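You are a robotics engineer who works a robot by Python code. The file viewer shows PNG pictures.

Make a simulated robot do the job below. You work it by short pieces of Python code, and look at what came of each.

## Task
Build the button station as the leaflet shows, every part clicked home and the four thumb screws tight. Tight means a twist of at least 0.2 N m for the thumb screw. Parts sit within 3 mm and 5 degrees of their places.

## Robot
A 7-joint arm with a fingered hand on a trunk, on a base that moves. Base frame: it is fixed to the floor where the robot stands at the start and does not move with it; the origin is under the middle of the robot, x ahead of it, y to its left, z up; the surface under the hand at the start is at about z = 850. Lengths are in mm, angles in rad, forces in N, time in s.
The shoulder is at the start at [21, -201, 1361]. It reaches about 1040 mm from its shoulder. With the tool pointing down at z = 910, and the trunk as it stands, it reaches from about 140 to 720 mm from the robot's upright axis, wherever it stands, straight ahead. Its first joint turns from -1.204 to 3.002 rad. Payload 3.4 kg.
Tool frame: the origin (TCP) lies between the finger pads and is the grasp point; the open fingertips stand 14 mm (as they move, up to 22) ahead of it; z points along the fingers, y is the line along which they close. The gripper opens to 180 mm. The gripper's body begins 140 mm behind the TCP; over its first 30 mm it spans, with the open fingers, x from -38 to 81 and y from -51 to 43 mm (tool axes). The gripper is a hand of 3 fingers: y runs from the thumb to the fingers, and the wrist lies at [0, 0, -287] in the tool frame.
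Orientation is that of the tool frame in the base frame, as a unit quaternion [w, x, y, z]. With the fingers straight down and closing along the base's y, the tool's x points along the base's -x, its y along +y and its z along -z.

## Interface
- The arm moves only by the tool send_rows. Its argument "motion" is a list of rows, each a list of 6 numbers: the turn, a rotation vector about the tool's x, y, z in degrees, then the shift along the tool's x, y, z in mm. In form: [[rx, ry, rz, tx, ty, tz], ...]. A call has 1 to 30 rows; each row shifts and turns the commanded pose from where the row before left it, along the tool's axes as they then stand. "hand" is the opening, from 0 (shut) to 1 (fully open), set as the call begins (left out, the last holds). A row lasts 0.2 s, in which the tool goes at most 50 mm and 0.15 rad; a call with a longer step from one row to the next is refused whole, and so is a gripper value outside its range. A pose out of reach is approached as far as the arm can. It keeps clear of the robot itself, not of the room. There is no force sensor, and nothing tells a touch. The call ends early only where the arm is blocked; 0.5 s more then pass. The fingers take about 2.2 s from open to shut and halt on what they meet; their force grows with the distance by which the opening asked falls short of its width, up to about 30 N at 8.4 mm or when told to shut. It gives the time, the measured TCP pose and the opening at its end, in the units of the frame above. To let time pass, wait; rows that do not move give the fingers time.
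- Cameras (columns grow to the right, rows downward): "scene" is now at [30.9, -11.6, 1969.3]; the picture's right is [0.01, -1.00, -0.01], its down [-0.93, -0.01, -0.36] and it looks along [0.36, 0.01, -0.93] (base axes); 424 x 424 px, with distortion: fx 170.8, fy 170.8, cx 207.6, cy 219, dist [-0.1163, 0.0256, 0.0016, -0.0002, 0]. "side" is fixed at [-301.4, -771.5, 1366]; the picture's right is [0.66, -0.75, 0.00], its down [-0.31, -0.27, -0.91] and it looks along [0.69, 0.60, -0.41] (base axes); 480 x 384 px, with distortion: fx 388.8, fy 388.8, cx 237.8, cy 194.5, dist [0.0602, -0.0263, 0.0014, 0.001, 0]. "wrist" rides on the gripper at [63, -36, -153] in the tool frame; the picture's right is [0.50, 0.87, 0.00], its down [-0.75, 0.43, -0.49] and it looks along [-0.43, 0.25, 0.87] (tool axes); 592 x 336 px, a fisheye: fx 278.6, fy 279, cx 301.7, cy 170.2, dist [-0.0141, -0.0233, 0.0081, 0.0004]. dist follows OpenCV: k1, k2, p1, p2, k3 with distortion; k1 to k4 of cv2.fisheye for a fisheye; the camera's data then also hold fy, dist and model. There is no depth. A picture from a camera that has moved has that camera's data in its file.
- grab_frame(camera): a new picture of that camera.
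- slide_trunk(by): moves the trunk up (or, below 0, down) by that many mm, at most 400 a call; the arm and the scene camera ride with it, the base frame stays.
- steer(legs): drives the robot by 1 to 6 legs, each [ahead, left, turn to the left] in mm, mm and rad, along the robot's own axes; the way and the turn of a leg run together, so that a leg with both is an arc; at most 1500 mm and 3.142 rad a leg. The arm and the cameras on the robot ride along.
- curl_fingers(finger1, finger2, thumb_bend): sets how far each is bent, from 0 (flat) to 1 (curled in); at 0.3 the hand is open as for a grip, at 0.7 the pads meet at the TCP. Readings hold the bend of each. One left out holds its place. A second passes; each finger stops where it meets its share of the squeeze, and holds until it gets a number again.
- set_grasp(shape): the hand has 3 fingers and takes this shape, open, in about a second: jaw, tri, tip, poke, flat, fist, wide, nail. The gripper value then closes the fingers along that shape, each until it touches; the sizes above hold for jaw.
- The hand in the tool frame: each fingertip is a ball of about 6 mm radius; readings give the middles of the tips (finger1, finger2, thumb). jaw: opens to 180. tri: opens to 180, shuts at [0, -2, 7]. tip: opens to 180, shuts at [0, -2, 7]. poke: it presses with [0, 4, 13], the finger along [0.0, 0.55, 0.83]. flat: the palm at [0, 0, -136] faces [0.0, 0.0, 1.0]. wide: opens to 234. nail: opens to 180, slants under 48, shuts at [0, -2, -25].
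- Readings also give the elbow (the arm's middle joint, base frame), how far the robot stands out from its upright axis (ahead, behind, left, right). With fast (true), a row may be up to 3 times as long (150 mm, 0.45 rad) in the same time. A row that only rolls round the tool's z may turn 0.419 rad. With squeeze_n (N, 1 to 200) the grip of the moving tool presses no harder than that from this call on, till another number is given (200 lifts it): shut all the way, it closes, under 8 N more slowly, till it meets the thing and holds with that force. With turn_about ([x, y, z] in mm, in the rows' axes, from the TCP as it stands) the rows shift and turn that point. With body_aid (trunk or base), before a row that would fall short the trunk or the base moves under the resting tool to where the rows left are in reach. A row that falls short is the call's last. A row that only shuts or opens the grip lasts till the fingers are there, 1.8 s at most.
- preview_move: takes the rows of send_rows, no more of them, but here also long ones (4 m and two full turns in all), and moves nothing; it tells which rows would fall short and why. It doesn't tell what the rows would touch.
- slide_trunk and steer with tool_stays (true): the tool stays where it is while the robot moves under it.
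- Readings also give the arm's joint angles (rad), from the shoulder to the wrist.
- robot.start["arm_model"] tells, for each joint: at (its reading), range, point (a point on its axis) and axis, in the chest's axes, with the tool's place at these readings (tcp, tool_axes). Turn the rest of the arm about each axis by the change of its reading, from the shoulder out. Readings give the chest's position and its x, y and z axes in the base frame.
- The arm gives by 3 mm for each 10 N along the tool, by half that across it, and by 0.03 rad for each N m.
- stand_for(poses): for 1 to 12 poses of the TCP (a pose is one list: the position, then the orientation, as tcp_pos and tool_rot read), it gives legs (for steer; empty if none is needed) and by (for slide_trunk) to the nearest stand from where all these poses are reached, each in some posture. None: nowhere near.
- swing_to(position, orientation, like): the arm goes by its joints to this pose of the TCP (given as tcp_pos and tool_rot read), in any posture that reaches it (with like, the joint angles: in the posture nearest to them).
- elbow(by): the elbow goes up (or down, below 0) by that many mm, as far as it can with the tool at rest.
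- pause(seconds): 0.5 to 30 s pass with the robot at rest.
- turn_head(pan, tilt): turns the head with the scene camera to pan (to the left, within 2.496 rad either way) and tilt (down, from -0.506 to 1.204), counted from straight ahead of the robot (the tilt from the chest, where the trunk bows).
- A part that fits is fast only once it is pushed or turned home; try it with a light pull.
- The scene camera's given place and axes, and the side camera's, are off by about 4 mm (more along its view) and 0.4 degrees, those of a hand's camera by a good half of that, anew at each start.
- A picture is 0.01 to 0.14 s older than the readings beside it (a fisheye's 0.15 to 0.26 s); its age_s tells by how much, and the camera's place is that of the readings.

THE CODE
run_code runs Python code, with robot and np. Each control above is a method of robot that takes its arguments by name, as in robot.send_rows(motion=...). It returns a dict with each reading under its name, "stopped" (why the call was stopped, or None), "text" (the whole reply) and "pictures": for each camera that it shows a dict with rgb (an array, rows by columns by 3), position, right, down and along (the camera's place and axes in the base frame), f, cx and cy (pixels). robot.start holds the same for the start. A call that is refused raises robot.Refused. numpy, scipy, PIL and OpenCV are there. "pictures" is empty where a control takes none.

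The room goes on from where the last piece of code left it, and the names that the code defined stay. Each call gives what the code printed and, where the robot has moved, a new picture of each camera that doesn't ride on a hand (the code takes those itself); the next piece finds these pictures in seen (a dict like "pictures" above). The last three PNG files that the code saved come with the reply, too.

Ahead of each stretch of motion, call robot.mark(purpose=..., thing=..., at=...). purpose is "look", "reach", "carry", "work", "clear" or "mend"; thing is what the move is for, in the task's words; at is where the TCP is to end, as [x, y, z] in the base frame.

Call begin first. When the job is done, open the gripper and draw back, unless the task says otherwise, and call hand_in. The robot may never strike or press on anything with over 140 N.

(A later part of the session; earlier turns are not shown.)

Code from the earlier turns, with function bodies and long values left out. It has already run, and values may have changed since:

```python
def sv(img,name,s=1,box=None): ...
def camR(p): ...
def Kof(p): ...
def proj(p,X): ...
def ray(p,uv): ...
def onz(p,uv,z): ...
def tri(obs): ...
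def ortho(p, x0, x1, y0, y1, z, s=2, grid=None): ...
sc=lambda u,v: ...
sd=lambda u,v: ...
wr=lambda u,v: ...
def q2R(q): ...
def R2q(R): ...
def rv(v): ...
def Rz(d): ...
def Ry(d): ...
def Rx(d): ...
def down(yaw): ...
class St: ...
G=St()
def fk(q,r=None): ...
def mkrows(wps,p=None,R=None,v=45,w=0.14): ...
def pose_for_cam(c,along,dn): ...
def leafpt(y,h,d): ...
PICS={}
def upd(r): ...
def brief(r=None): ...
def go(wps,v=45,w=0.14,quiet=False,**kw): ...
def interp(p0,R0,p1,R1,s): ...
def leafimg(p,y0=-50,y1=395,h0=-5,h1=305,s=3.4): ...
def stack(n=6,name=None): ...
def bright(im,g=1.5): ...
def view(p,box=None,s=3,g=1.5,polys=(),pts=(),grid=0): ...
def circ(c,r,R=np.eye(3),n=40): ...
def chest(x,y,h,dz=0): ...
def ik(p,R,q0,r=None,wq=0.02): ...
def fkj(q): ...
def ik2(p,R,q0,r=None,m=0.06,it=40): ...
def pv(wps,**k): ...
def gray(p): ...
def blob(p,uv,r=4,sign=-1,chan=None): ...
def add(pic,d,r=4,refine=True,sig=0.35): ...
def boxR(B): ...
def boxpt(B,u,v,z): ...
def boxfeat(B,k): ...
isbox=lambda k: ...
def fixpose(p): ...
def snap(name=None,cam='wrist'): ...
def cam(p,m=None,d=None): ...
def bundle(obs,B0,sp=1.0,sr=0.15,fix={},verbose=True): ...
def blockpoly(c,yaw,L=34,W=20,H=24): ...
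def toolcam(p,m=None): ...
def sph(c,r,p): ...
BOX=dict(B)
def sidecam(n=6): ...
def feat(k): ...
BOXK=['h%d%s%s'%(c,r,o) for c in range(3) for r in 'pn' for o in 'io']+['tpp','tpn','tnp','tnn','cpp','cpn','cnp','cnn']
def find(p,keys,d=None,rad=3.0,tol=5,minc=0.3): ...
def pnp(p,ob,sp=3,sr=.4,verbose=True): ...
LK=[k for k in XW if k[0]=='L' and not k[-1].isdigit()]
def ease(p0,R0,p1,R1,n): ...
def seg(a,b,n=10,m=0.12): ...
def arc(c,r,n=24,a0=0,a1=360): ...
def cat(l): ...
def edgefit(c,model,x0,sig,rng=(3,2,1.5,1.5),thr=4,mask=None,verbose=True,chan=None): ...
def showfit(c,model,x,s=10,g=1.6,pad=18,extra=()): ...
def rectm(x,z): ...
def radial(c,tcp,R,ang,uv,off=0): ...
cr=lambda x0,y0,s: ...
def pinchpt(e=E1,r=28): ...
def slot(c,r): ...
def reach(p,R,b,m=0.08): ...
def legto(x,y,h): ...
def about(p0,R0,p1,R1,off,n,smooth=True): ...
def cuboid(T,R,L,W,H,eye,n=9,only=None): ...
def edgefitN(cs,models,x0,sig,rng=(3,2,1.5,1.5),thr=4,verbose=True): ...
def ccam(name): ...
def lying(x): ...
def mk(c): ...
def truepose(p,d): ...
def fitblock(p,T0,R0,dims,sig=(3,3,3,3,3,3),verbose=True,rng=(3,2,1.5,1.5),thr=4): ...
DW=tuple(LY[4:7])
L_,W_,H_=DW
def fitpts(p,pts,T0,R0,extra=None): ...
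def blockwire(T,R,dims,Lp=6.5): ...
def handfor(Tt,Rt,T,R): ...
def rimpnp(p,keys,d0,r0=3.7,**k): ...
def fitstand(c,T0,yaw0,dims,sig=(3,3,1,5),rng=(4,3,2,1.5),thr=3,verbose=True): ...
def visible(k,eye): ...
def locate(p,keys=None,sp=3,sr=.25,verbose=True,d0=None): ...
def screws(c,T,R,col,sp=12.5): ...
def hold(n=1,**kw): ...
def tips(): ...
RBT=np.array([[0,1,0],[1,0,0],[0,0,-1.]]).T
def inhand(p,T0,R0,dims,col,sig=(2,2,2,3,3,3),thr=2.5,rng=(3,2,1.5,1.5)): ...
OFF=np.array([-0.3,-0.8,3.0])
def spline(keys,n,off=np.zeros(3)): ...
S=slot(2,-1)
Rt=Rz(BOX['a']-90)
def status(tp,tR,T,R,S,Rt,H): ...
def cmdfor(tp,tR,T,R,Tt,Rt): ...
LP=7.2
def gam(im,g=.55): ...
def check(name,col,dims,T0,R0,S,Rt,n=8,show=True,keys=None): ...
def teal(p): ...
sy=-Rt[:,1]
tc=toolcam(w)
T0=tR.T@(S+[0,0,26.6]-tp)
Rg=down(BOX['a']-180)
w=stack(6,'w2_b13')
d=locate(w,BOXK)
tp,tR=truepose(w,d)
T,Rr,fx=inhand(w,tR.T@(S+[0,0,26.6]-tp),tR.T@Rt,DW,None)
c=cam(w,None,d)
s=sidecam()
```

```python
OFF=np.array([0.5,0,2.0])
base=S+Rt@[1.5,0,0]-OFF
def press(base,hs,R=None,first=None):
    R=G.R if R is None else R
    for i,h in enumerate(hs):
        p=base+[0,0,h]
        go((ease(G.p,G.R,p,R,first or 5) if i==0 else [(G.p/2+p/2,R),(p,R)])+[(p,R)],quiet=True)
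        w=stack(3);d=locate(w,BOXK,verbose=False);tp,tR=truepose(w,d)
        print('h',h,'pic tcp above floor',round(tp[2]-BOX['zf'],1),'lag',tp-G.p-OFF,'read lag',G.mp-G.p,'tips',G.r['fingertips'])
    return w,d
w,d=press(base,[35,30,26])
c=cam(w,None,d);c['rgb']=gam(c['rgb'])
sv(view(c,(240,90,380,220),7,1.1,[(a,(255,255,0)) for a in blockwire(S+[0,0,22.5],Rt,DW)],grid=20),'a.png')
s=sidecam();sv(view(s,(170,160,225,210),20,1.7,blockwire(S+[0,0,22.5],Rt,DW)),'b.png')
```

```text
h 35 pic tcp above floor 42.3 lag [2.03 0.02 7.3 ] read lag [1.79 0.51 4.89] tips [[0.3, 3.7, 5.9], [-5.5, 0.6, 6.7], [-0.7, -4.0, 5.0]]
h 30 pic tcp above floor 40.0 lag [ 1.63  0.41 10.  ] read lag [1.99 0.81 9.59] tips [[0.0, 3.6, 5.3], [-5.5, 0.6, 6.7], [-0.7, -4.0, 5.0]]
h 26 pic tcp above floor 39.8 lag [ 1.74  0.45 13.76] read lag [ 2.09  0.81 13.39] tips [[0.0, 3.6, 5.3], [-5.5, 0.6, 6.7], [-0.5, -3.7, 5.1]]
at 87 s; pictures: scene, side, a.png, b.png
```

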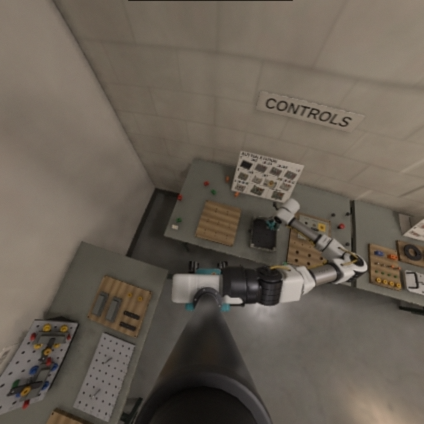

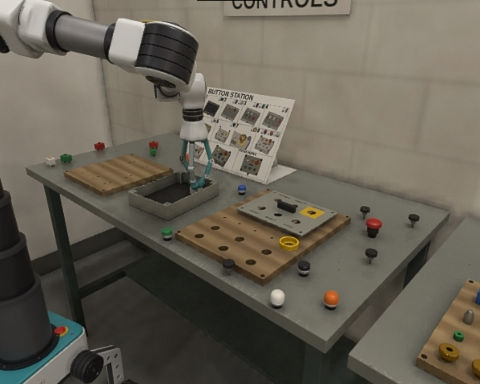

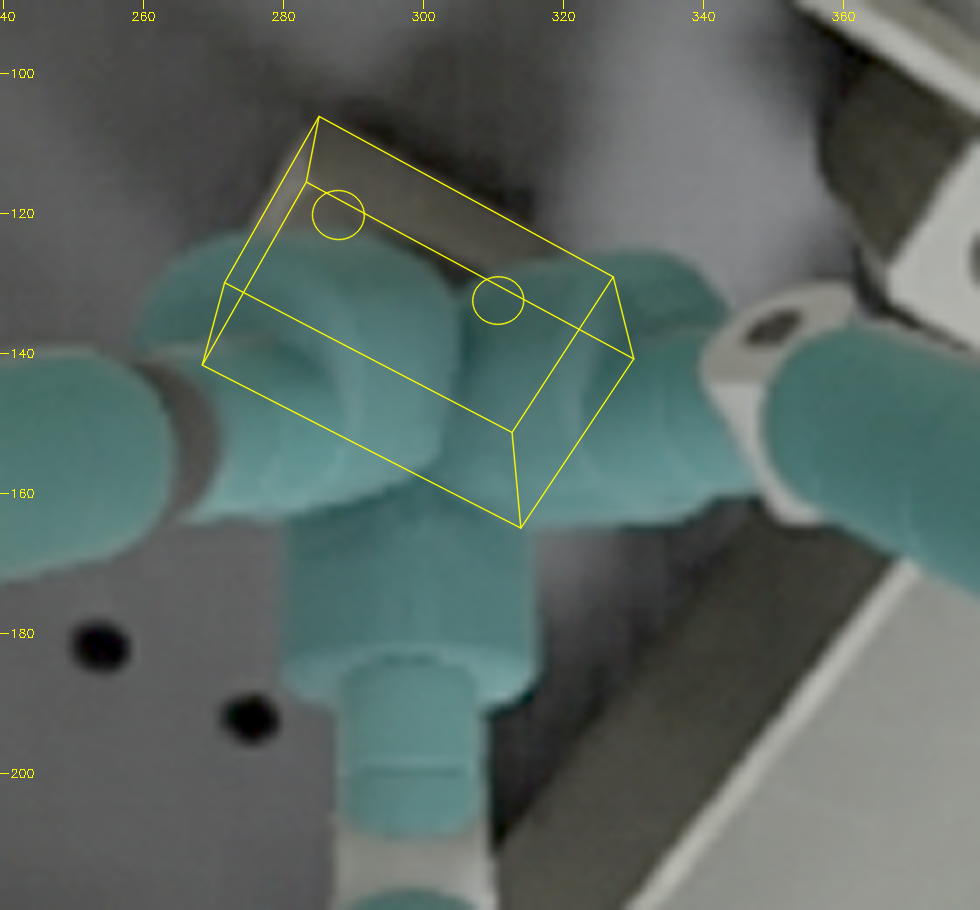

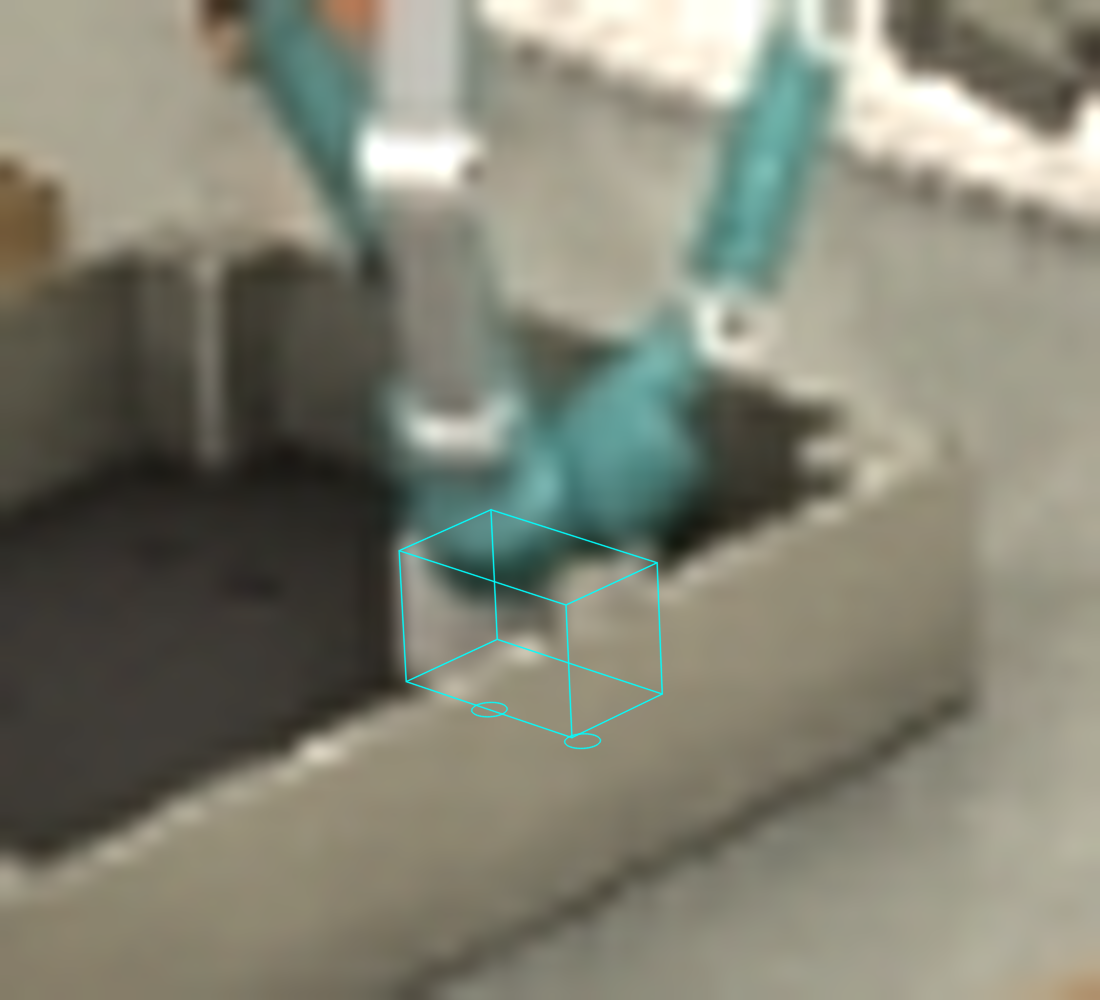

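```python
go([(base+[0,0,h],G.R) for h in(34,42,50)],quiet=True)
hold(1,hand=33/180);tips()
w=stack(6,'w2_b14');d=locate(w,BOXK);tp,tR=truepose(w,d);print(tp-G.p)
T,Rr,fx=inhand(w,tR.T@(S+[0,0,22.5]-tp),tR.T@Rt,DW,'white');status(tp,tR,T,Rr,S,Rt,H_)
fx[0]['rgb']=gam(fx[0]['rgb']);sv(showfit(*fx,8,1.1,pad=25),'a.png')
```

```text
t 89.0 w 33.3 tips [[19.1, 12.4, 6.9], [-20.0, 11.0, 6.8], [-0.1, -23.0, 6.6]]
loc d [ 0.22 -0.55  1.49  0.22 -0.47 -0.21] sd [0.14 0.16 0.3  0.13 0.11 0.05] n 13 med 0.28 []
[ 1.11 -0.78  2.55]
fit [ 2.29 -2.4  -7.29  2.39 -3.2   1.21] sd [0.18 0.15 0.53 0.41 0.43 0.33] n 46 med|e| 0.13
screws: scale 1.048 T [-1.4  -1.88 29.02] yaw -0.06
T [ 1.61 -4.56 20.77] rot [ 2.16 -3.53  1.49] pins mid [ 2.73 -2.78 49.71]
pins - holes [3.47 0.94 0.17] tilt [-3.03 -2.61  1.21] top above floor 29.82
at 89 s; pictures: scene, side, a.png
```

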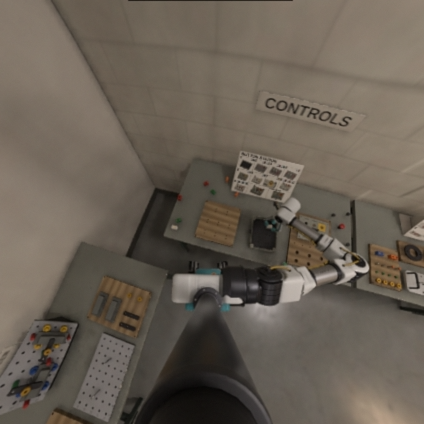

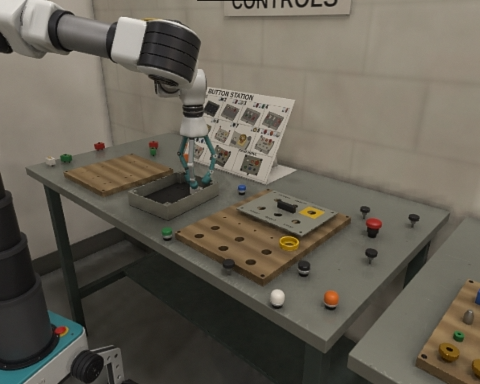

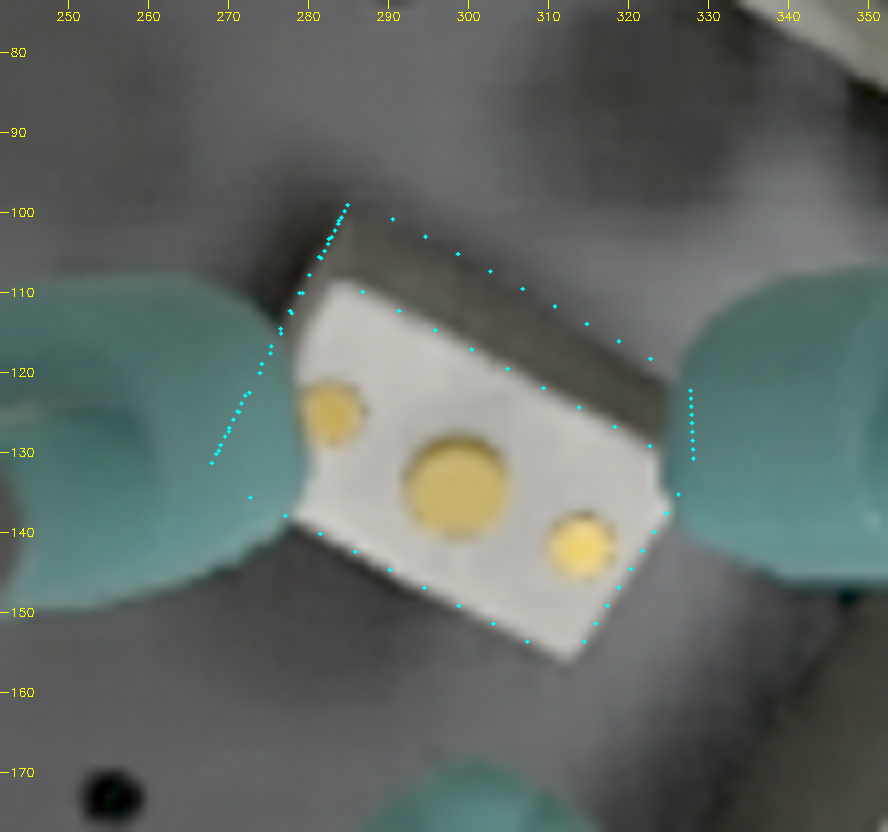

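```python
def screwpos(w,d,T0,Rt,col):
    c=cam(w,None,d);u=screws(c,T0,Rt,col);p=onz(c,u,T0[2]+.4);k=25/np.linalg.norm(p[1]-p[0])
    Ts=c['position']+(p.mean(0)-c['position'])*k-[0,0,.4];dv=Rt.T@(p[1]-p[0])
    # along-ray depth is weak: also give the height that follows from standing straight over T0
    r=p.mean(0)-c['position'];s=((T0-c['position'])[:2]@r[:2])/(r[:2]@r[:2]);Tz=c['position']+s*r-[0,0,.4]
    print('by size',Ts-T0,' by bearing',Tz-T0,' yaw',np.degrees(np.arctan2(dv[1],dv[0])).round(2));return Ts
screwpos(w,d,S+[0,0,22.5],Rt,'white')
pg=S+[0,0,22.5+0.8]-G.R@[0,4.8,0]-np.array([1.0,-.6,2.2])
go([(np.r_[pg[:2],G.p[2]-4],G.R)]+ease(np.r_[pg[:2],G.p[2]-4],G.R,pg,G.R,4))
hold(1,hand=0,squeeze_n=7);tips()
w=stack(4);d=locate(w,BOXK);tp0=truepose(w,d)[0];screwpos(w,d,S+[0,0,22.5],Rt,'white')
go([(G.p+[0,0,z],G.R) for z in(2.5,5.5,5.5)]);tips()
w=stack(4);d=locate(w,BOXK);tp=truepose(w,d)[0];print('hand rose',tp-tp0);screwpos(w,d,S+[0,0,22.5],Rt,'white')
c=cam(w,None,d);c['rgb']=gam(c['rgb'])
sv(view(c,(240,90,380,220),7,1.1,[(a,(255,255,0)) for a in blockwire(S+[0,0,22.5],Rt,DW)],grid=20),'a.png')
```

```text
by size [-0.19 -0.03  0.58]  by bearing [-0.04  0.07  1.03]  yaw -0.03
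t 90.4 stop None tcp [458.9  73.1 883.7] err [0.03 0.33 0.79] rot err deg [ 0.34  0.13 -0.04] w 33.3 q [ 0.59  1.4  -1.07  2.16  1.17 -1.27  2.52]
t 91.5 w 22.9 tips [[17.7, 9.9, 6.9], [-13.2, 7.6, 7.8], [0.1, -18.3, 6.9]]
loc d [-0.11 -0.67  2.24  0.14 -0.31 -0.17] sd [0.11 0.11 0.3  0.14 0.11 0.05] n 12 med 0.28 []
by size [-0.09  0.22  1.16]  by bearing [-0.14  0.18  1.03]  yaw 0.05
t 92.5 stop None tcp [458.7  72.7 886.8] err [-0.17 -0.07 -1.61] rot err deg [ 0.34  0.24 -0.04] w 22.2 q [ 0.59  1.41 -1.06  2.17  1.18 -1.27  2.52]
t 92.5 w 22.2 tips [[17.6, 9.3, 6.9], [-13.2, 7.6, 7.8], [0.0, -17.3, 7.0]]
loc d [-0.49  0.28  1.59  0.14 -0.3  -0.22] sd [0.11 0.1  0.25 0.12 0.1  0.05] n 11 med 0.21 []
hand rose [ 0.65 -0.06  1.83]
by size [-0.25 -0.7   0.69]  by bearing [ 0.25 -0.32  1.99]  yaw 0.61
at 93 s; pictures: scene, side, a.png
```

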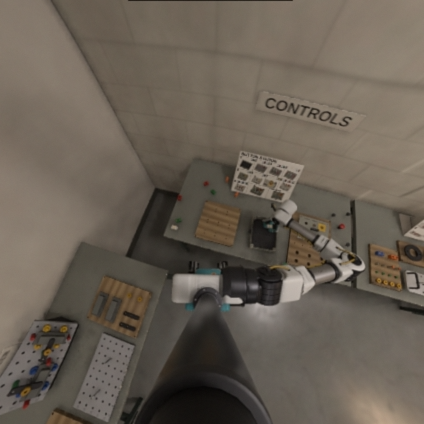

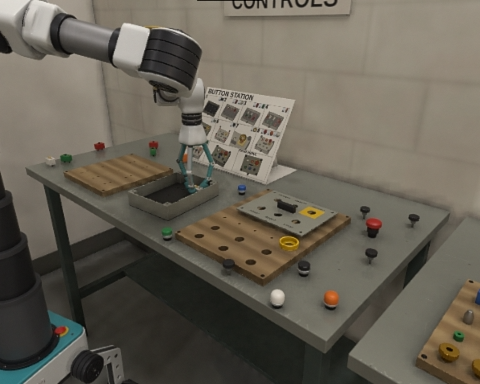

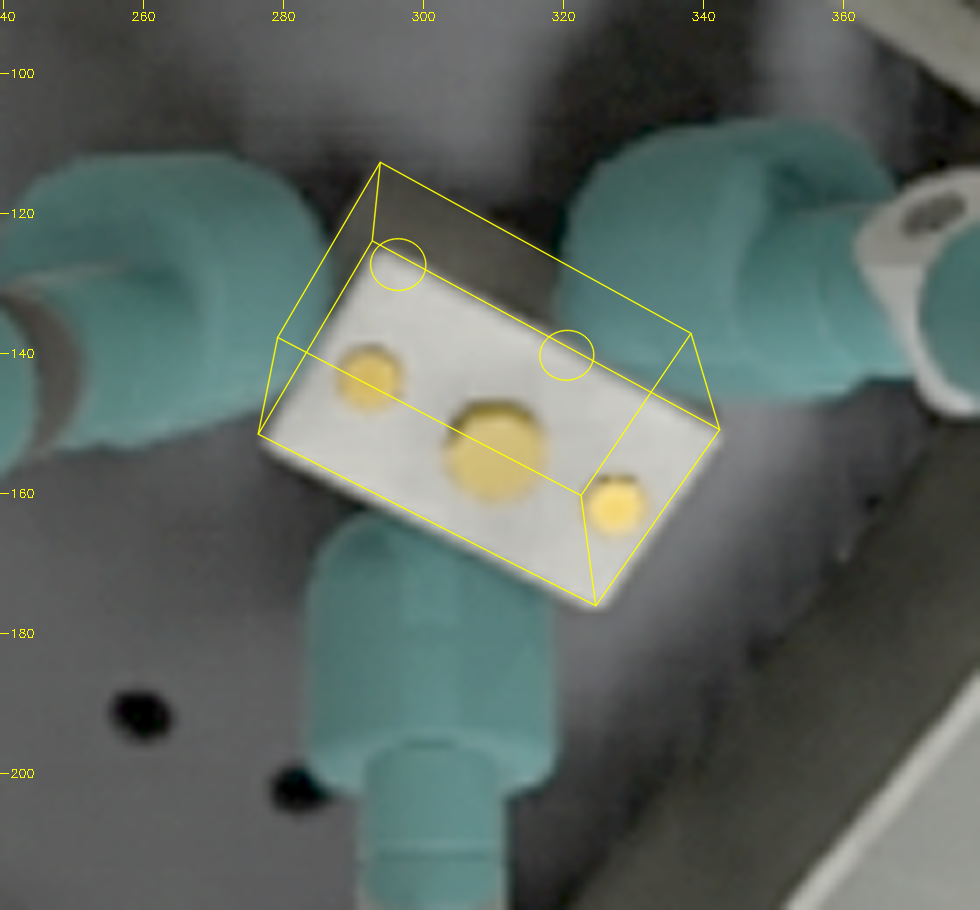

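```python
go([(G.p+[0,0,z],G.R) for z in(2.5,5,5)]);tips()
w=stack(4);d=locate(w,BOXK);tp=truepose(w,d)[0];print('hand rose',tp-tp0,'lag',tp-G.p);screwpos(w,d,S+[0,0,22.5],Rt,'white')
c=cam(w,None,d);c['rgb']=gam(c['rgb'])
sv(view(c,(240,90,380,220),7,1.1,[(a,(255,255,0)) for a in blockwire(S+[0,0,23.2],Rt,DW)],grid=20),'a.png')
```

```text
t 93.7 stop None tcp [460.2  72.1 893.6] err [ 1.33 -0.67  0.19] rot err deg [ 0.34  0.13 -0.04] w 21.6 q [ 0.6   1.41 -1.06  2.18  1.19 -1.28  2.52]
t 93.7 w 21.6 tips [[17.3, 10.3, 6.8], [-13.2, 7.6, 7.8], [0.1, -14.9, 5.7]]
loc d [-0.55 -0.7  -0.03  0.21 -0.3  -0.27] sd [0.12 0.12 0.25 0.14 0.1  0.06] n 12 med 0.39 []
hand rose [ 0.88 -0.45  7.67] lag [ 0.62 -1.    0.07]
by size [-2.   -5.46 -3.24]  by bearing [ 1.88 -2.32  7.23]  yaw 3.14
at 94 s; pictures: scene, side, a.png
```

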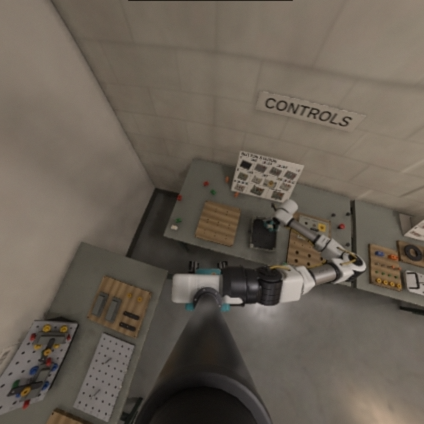

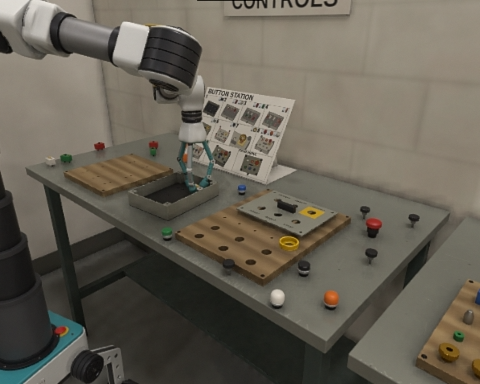

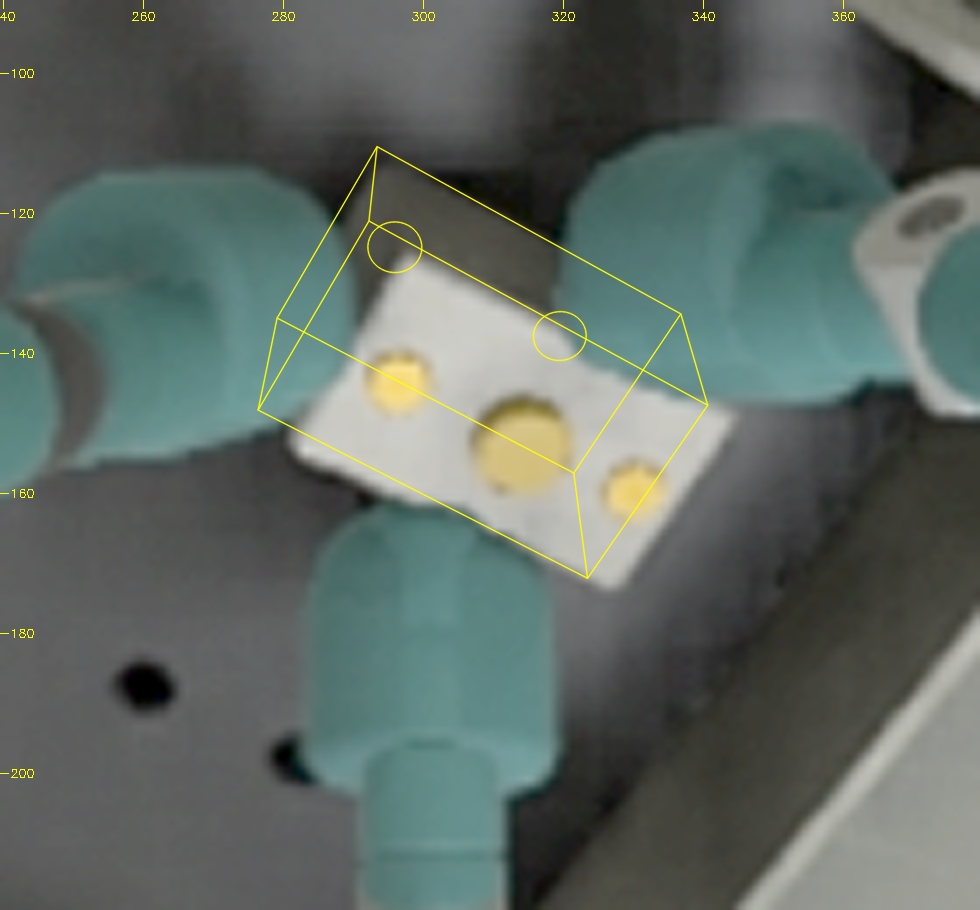

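```python
w=stack(10,'w2_b15');d=locate(w,BOXK);tp,tR=truepose(w,d)
pts=[((-L_/2,W_/2,0),(297.3,125)),((-L_/2,-W_/2,0),(280.3,154)),((L_/2,W_/2,0),(345.5,148.3)),((L_/2,-W_/2,0),(327.3,174.3)),((-12.5,0,.5),(296.5,144.2)),((12.5,0,.5),(330.3,159.8)),((-L_/2,W_/2,-H_),(294.3,112))]
T,Rr=fitpts(w,pts,np.array([2,8,3.]),RBT)
T,Rr,fx=inhand(w,T,Rr,DW,'white',rng=(1.5,1.5,1));status(tp,tR,T,Rr,S,Rt,H_)
for t in w['tips']: print('tip in block',Rr.T@(t-T))
for a in(-10,10): print(Rt.T@(tp+tR@(T+Rr@[a,0,-H_-LP])-S))
fx[0]['rgb']=gam(fx[0]['rgb']);sv(showfit(*fx,10,1.1,pad=20),'a.png')
s=sidecam();sv(view(s,(170,160,225,210),20,1.7,blockwire(tp+tR@T,tR@Rr,DW)),'b.png')
p=PICS['w2_m4'];sv(view(p,(245,120,295,175),18,3.0,grid=10),'c.png')
```

```text
loc d [-0.54 -0.69 -0.03  0.21 -0.3  -0.26] sd [0.12 0.12 0.25 0.13 0.1  0.06] n 12 med 0.38 []
[ 0.1  1.   0.4 -1.   0.1  2.   1.3 -0.  -0.4 -1.2 -0.2 -0.9 -1.4  0.1 -0.  -0.   0.  -0.   0.4 -0. ]
fit [-1.08  0.69  2.82  0.93  0.05 -0.14] sd [0.19 0.19 0.53 0.38 0.53 0.4 ] n 31 med|e| 0.13
screws: scale 0.9894 T [1.15 7.67 4.46] yaw 0.23
T [0.76 7.84 6.09] rot [ 0.34  7.91 -0.22] pins mid [ 0.94  3.85 34.83]
pins - holes [ 0.52  0.9  -3.88] tilt [ 8.21  0.16 -0.46] top above floor 25.54
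tip in block [ 2.47 16.54 -0.47]
tip in block [  0.04 -13.97  -1.64]
tip in block [-22.58  -0.76  -2.74]
[-10.76   0.66  -2.45]
[ 9.04  0.51 -5.31]
at 94 s; pictures: a.png, b.png, c.png
```

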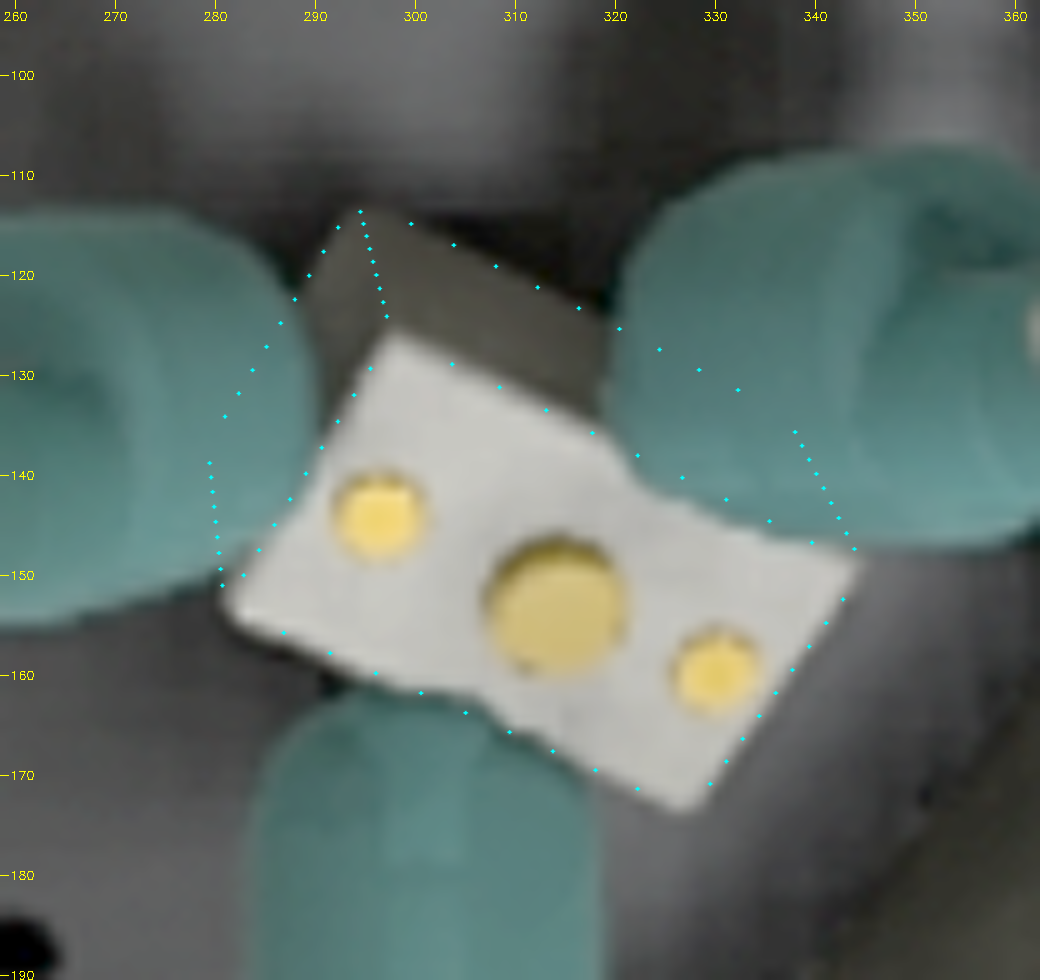

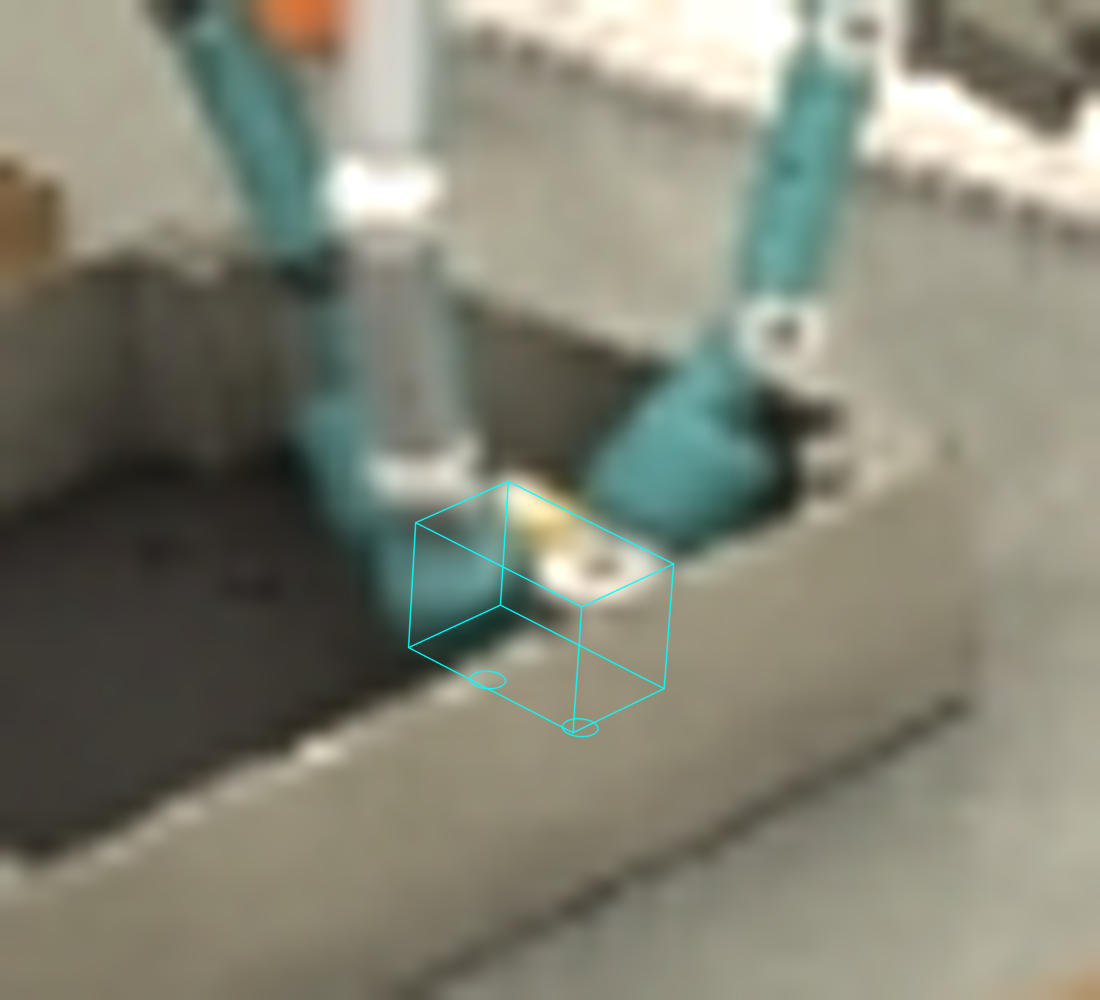

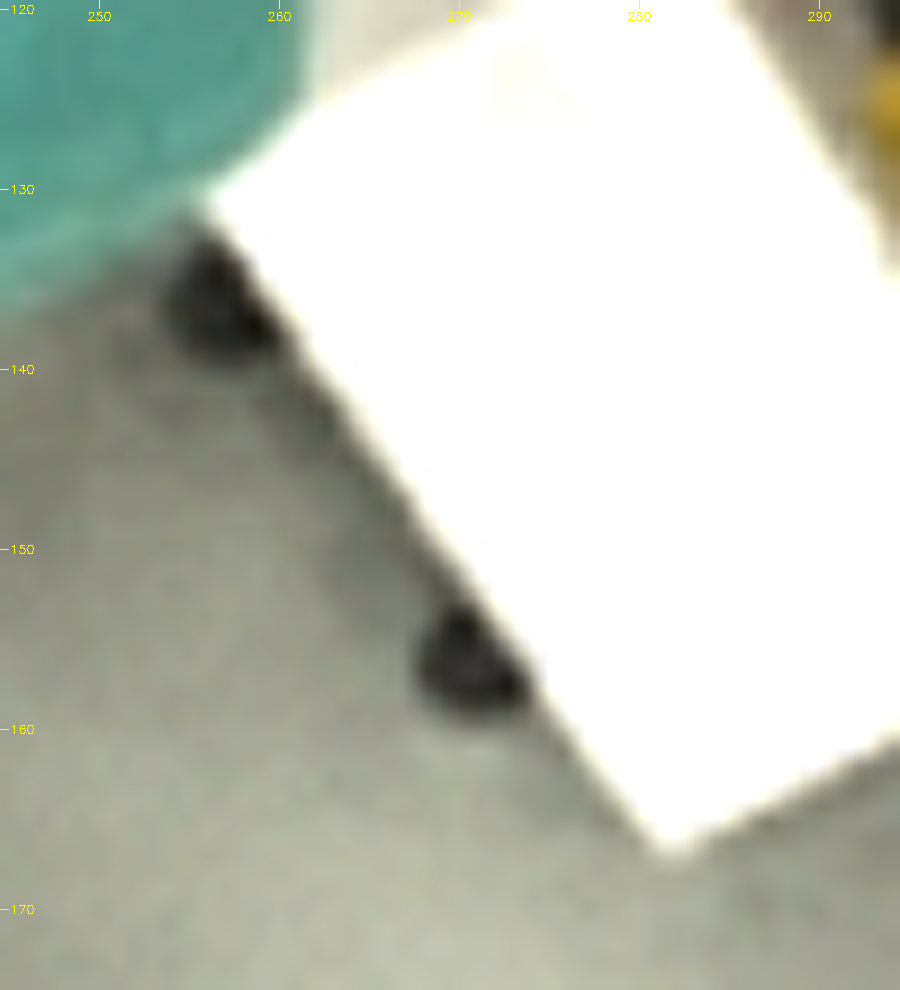

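```python
robot.mark(purpose='mend',thing='white lamp block',at=(S+[0,0,38]).tolist())
hold(1,hand=32/180)
OFF=np.array([1.0,-.3,2.0]);base=S+Rt@[-1.0,0,0]-OFF
go(ease(G.p,G.R,base+[0,0,56],G.R,3),quiet=True)
hold(1,hand=0,squeeze_n=20);tips()
w,d=press(base,[43,40,37,34,30,26,22,18],first=3)
c=cam(w,None,d);c['rgb']=gam(c['rgb'])
sv(view(c,(240,90,380,220),7,1.1,[(a,(255,255,0)) for a in blockwire(S+[0,0,22.5],Rt,DW)],grid=20),'a.png')
```

```text
t 98.1 w 0.0 tips [[3.2, 3.7, 8.3], [-3.5, 3.2, 7.0], [0.2, -2.9, 7.0]]
h 43 pic tcp above floor 47.4 lag [0.09 0.15 4.36] read lag [1.07 0.22 2.09] tips [[3.2, 3.7, 8.3], [-3.5, 3.2, 7.0], [0.2, -1.8, 7.1]]
h 40 pic tcp above floor 44.7 lag [0.82 0.02 4.67] read lag [1.27 0.52 4.69] tips [[2.1, 3.8, 7.3], [-4.5, 3.4, 6.6], [0.2, -2.0, 7.3]]
h 37 pic tcp above floor 44.3 lag [0.89 0.02 7.29] read lag [ 2.47 -0.08  6.19] tips [[2.1, 3.8, 7.3], [-4.5, 3.4, 6.6], [-0.1, -2.7, 8.0]]
h 34 pic tcp above floor 41.8 lag [1.09 2.06 7.79] read lag [1.77 3.62 7.69] tips [[2.5, 1.7, 6.0], [-5.5, 0.6, 6.8], [0.2, -4.0, 6.6]]
h 30 pic tcp above floor 40.4 lag [ 0.93  2.44 10.43] read lag [2.37 3.02 9.39] tips [[2.5, 1.7, 6.0], [-5.5, 0.6, 6.8], [0.2, -4.0, 6.6]]
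h 26 pic tcp above floor 40.1 lag [ 1.04  1.94 14.1 ] read lag [ 2.57  2.52 12.89] tips [[2.7, 0.9, 5.8], [-5.2, -0.8, 4.1], [0.3, -4.6, 7.4]]
h 22 pic tcp above floor 39.5 lag [ 1.34  1.17 17.46] read lag [ 2.97  0.82 16.19] tips [[2.2, 0.7, 5.5], [-6.4, -1.3, 4.7], [-0.7, -5.9, 8.2]]
h 18 pic tcp above floor 39.0 lag [ 1.49  1.03 21.04] read lag [ 3.07  0.62 19.99] tips [[1.7, 0.2, 4.8], [-6.4, -1.3, 4.7], [-0.3, -7.0, 7.8]]
at 105 s; pictures: scene, side, a.png
```

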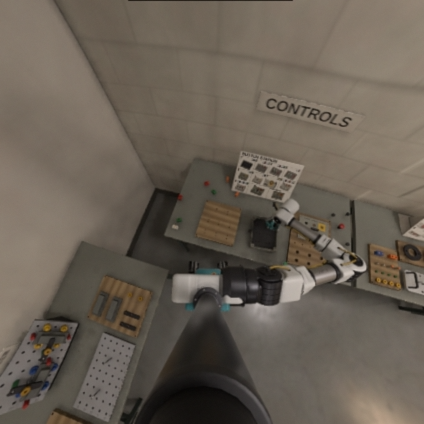

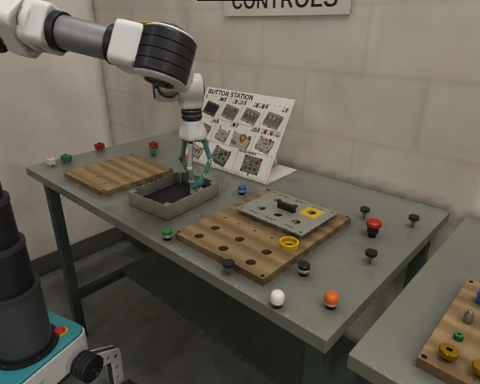

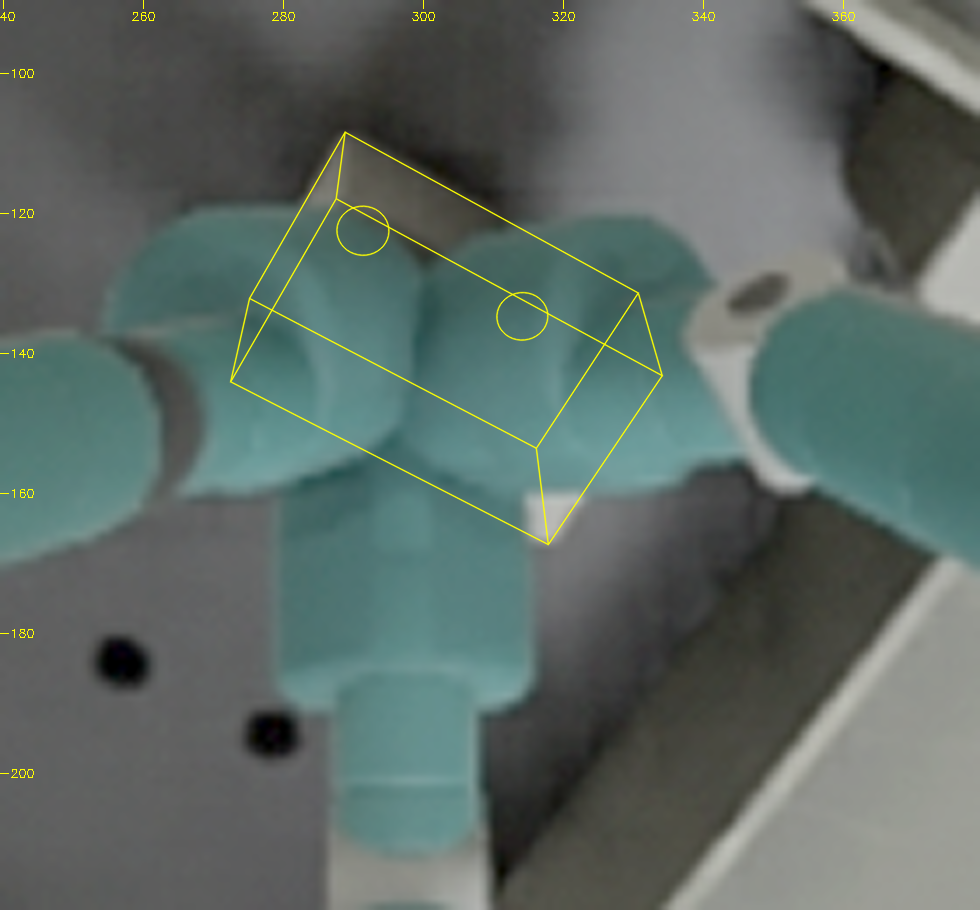

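```python
go([(base+[0,0,h],G.R) for h in(28,38,46,51)],quiet=True)
hold(1,hand=32/180)
w=stack(6,'w2_b16');d=locate(w,BOXK);tp,tR=truepose(w,d);screwpos(w,d,S+[0,0,22.5],Rt,'white')
pg=S+[0,0,22.5-1]-G.R@[0,4.8,0]-np.array([0,-.6,2.2])
go([(np.r_[pg[:2],G.p[2]-4],G.R)]+ease(np.r_[pg[:2],G.p[2]-4],G.R,pg,G.R,4))
hold(1,hand=0,squeeze_n=4);tips()
w=stack(4);d=locate(w,BOXK,verbose=False);tp0=truepose(w,d)[0];screwpos(w,d,S+[0,0,22.5],Rt,'white')
for k in range(3):
    go([(G.p+[0,0,z],G.R) for z in(1.5,3,3)],quiet=True);tips()
    w=stack(4);d=locate(w,BOXK,verbose=False);tp=truepose(w,d)[0];print('hand rose',tp-tp0,'lag',tp-G.p);Ts=screwpos(w,d,S+[0,0,22.5],Rt,'white')
c=cam(w,None,d);c['rgb']=gam(c['rgb'])
sv(view(c,(240,90,380,220),7,1.1,[(a,(255,255,0)) for a in blockwire(S+[0,0,23.2],Rt,DW)],grid=20),'a.png')
```

```text
loc d [-0.49  0.16  2.44  0.35 -0.3  -0.21] sd [0.12 0.19 0.3  0.17 0.12 0.05] n 13 med 0.18 [('cnp', [-1.1, 0.2])]
by size [ 0.4  -0.17  1.73]  by bearing [ 0.2  -0.3   1.13]  yaw 0.17
t 108.8 stop None tcp [460.5  73.1 880.1] err [ 0.63  0.33 -1.01] rot err deg [ 0.22  0.24 -0.04] w 32.9 q [ 0.57  1.4  -1.05  2.15  1.17 -1.27  2.52]
t 109.8 w 24.3 tips [[16.2, 9.0, 7.4], [-15.0, 7.9, 7.4], [0.2, -17.9, 6.7]]
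by size [ 0.16 -0.12  1.27]  by bearing [ 0.12 -0.16  1.15]  yaw 0.11
t 110.8 w 24.9 tips [[16.2, 9.0, 7.4], [-15.0, 7.9, 7.4], [0.2, -17.9, 6.7]]
hand rose [-0.09  0.16  1.38] lag [ 0.38 -0.3   0.16]
by size [ 0.23 -0.05  1.62]  by bearing [ 0.11 -0.14  1.31]  yaw 0.02
t 111.7 w 24.1 tips [[16.2, 9.0, 7.4], [-15.7, 7.0, 6.5], [0.2, -17.9, 6.7]]
hand rose [-0.16  0.34  4.47] lag [ 0.31 -0.12  0.25]
by size [ 0.12 -0.23  1.38]  by bearing [ 0.16 -0.2   1.46]  yaw -0.0
t 112.5 w 24.3 tips [[16.2, 9.0, 7.4], [-14.4, 8.9, 7.0], [0.2, -17.9, 6.7]]
hand rose [-0.17  0.2   5.89] lag [ 0.31 -0.26 -1.33]
by size [ 0.02 -0.39  0.9 ]  by bearing [ 0.19 -0.26  1.34]  yaw 0.34
at 112 s; pictures: scene, side, a.png
```

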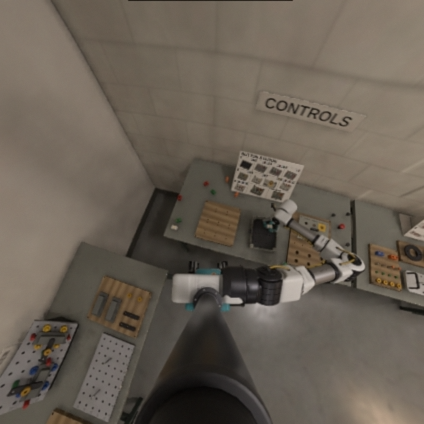

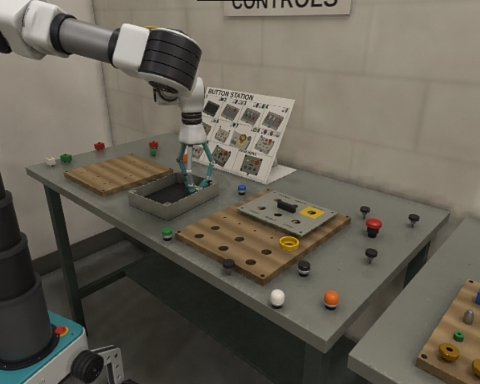

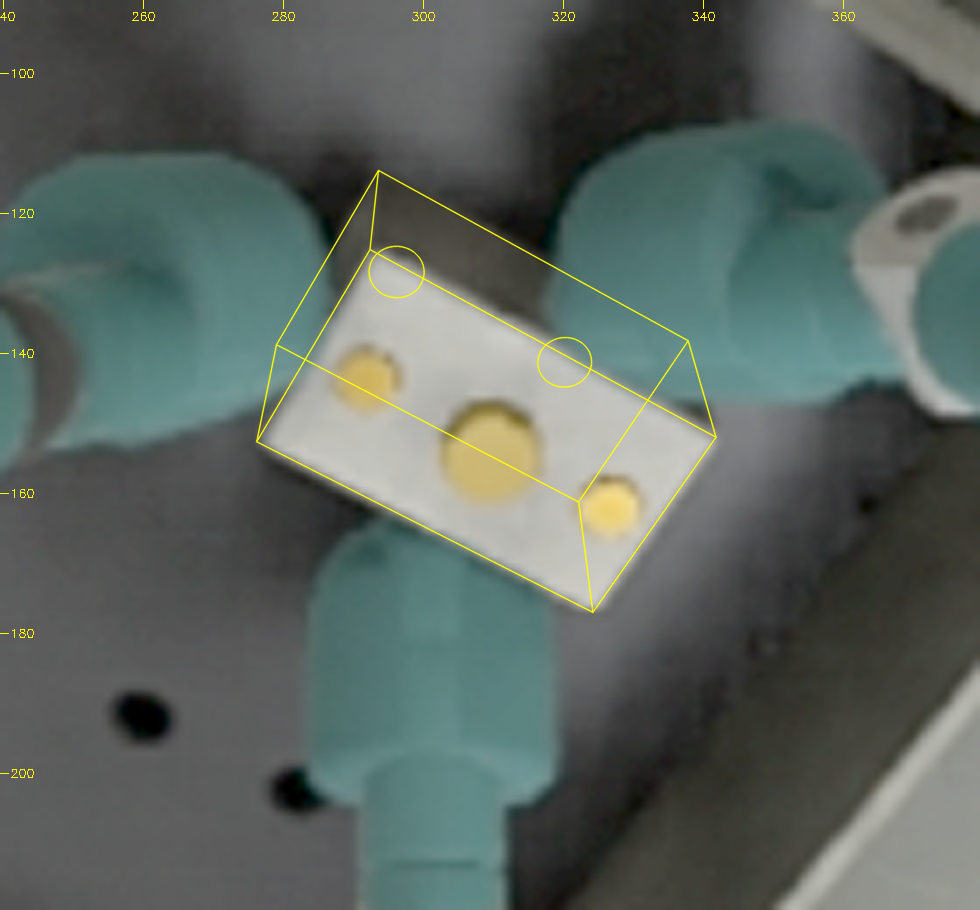

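```python
FILLED=set(['h2n']);DW=(35.6,21.4,22.8);L_,W_,H_=DW
def scenecam(n=6):
    ps=[snap(cam='scene') for i in range(n)];q=ps[-1];q['rgb']=np.mean([a['rgb'].astype(float) for a in ps],0).round().astype(np.uint8);return q
sc_=scenecam();s=sidecam(10)
sv(bright(ortho(sc_,250,820,280,780,875,2.0,50),1.5),'a.png')
sv(view(s,(35,130,200,180),9,1.5,grid=10),'b.png')
sv(bright(ortho(ccam('w2_r1'),560,820,280,640,882,3.5,20),1.5),'c.png')
```

```text
at 112 s; pictures: a.png, b.png, c.png
```

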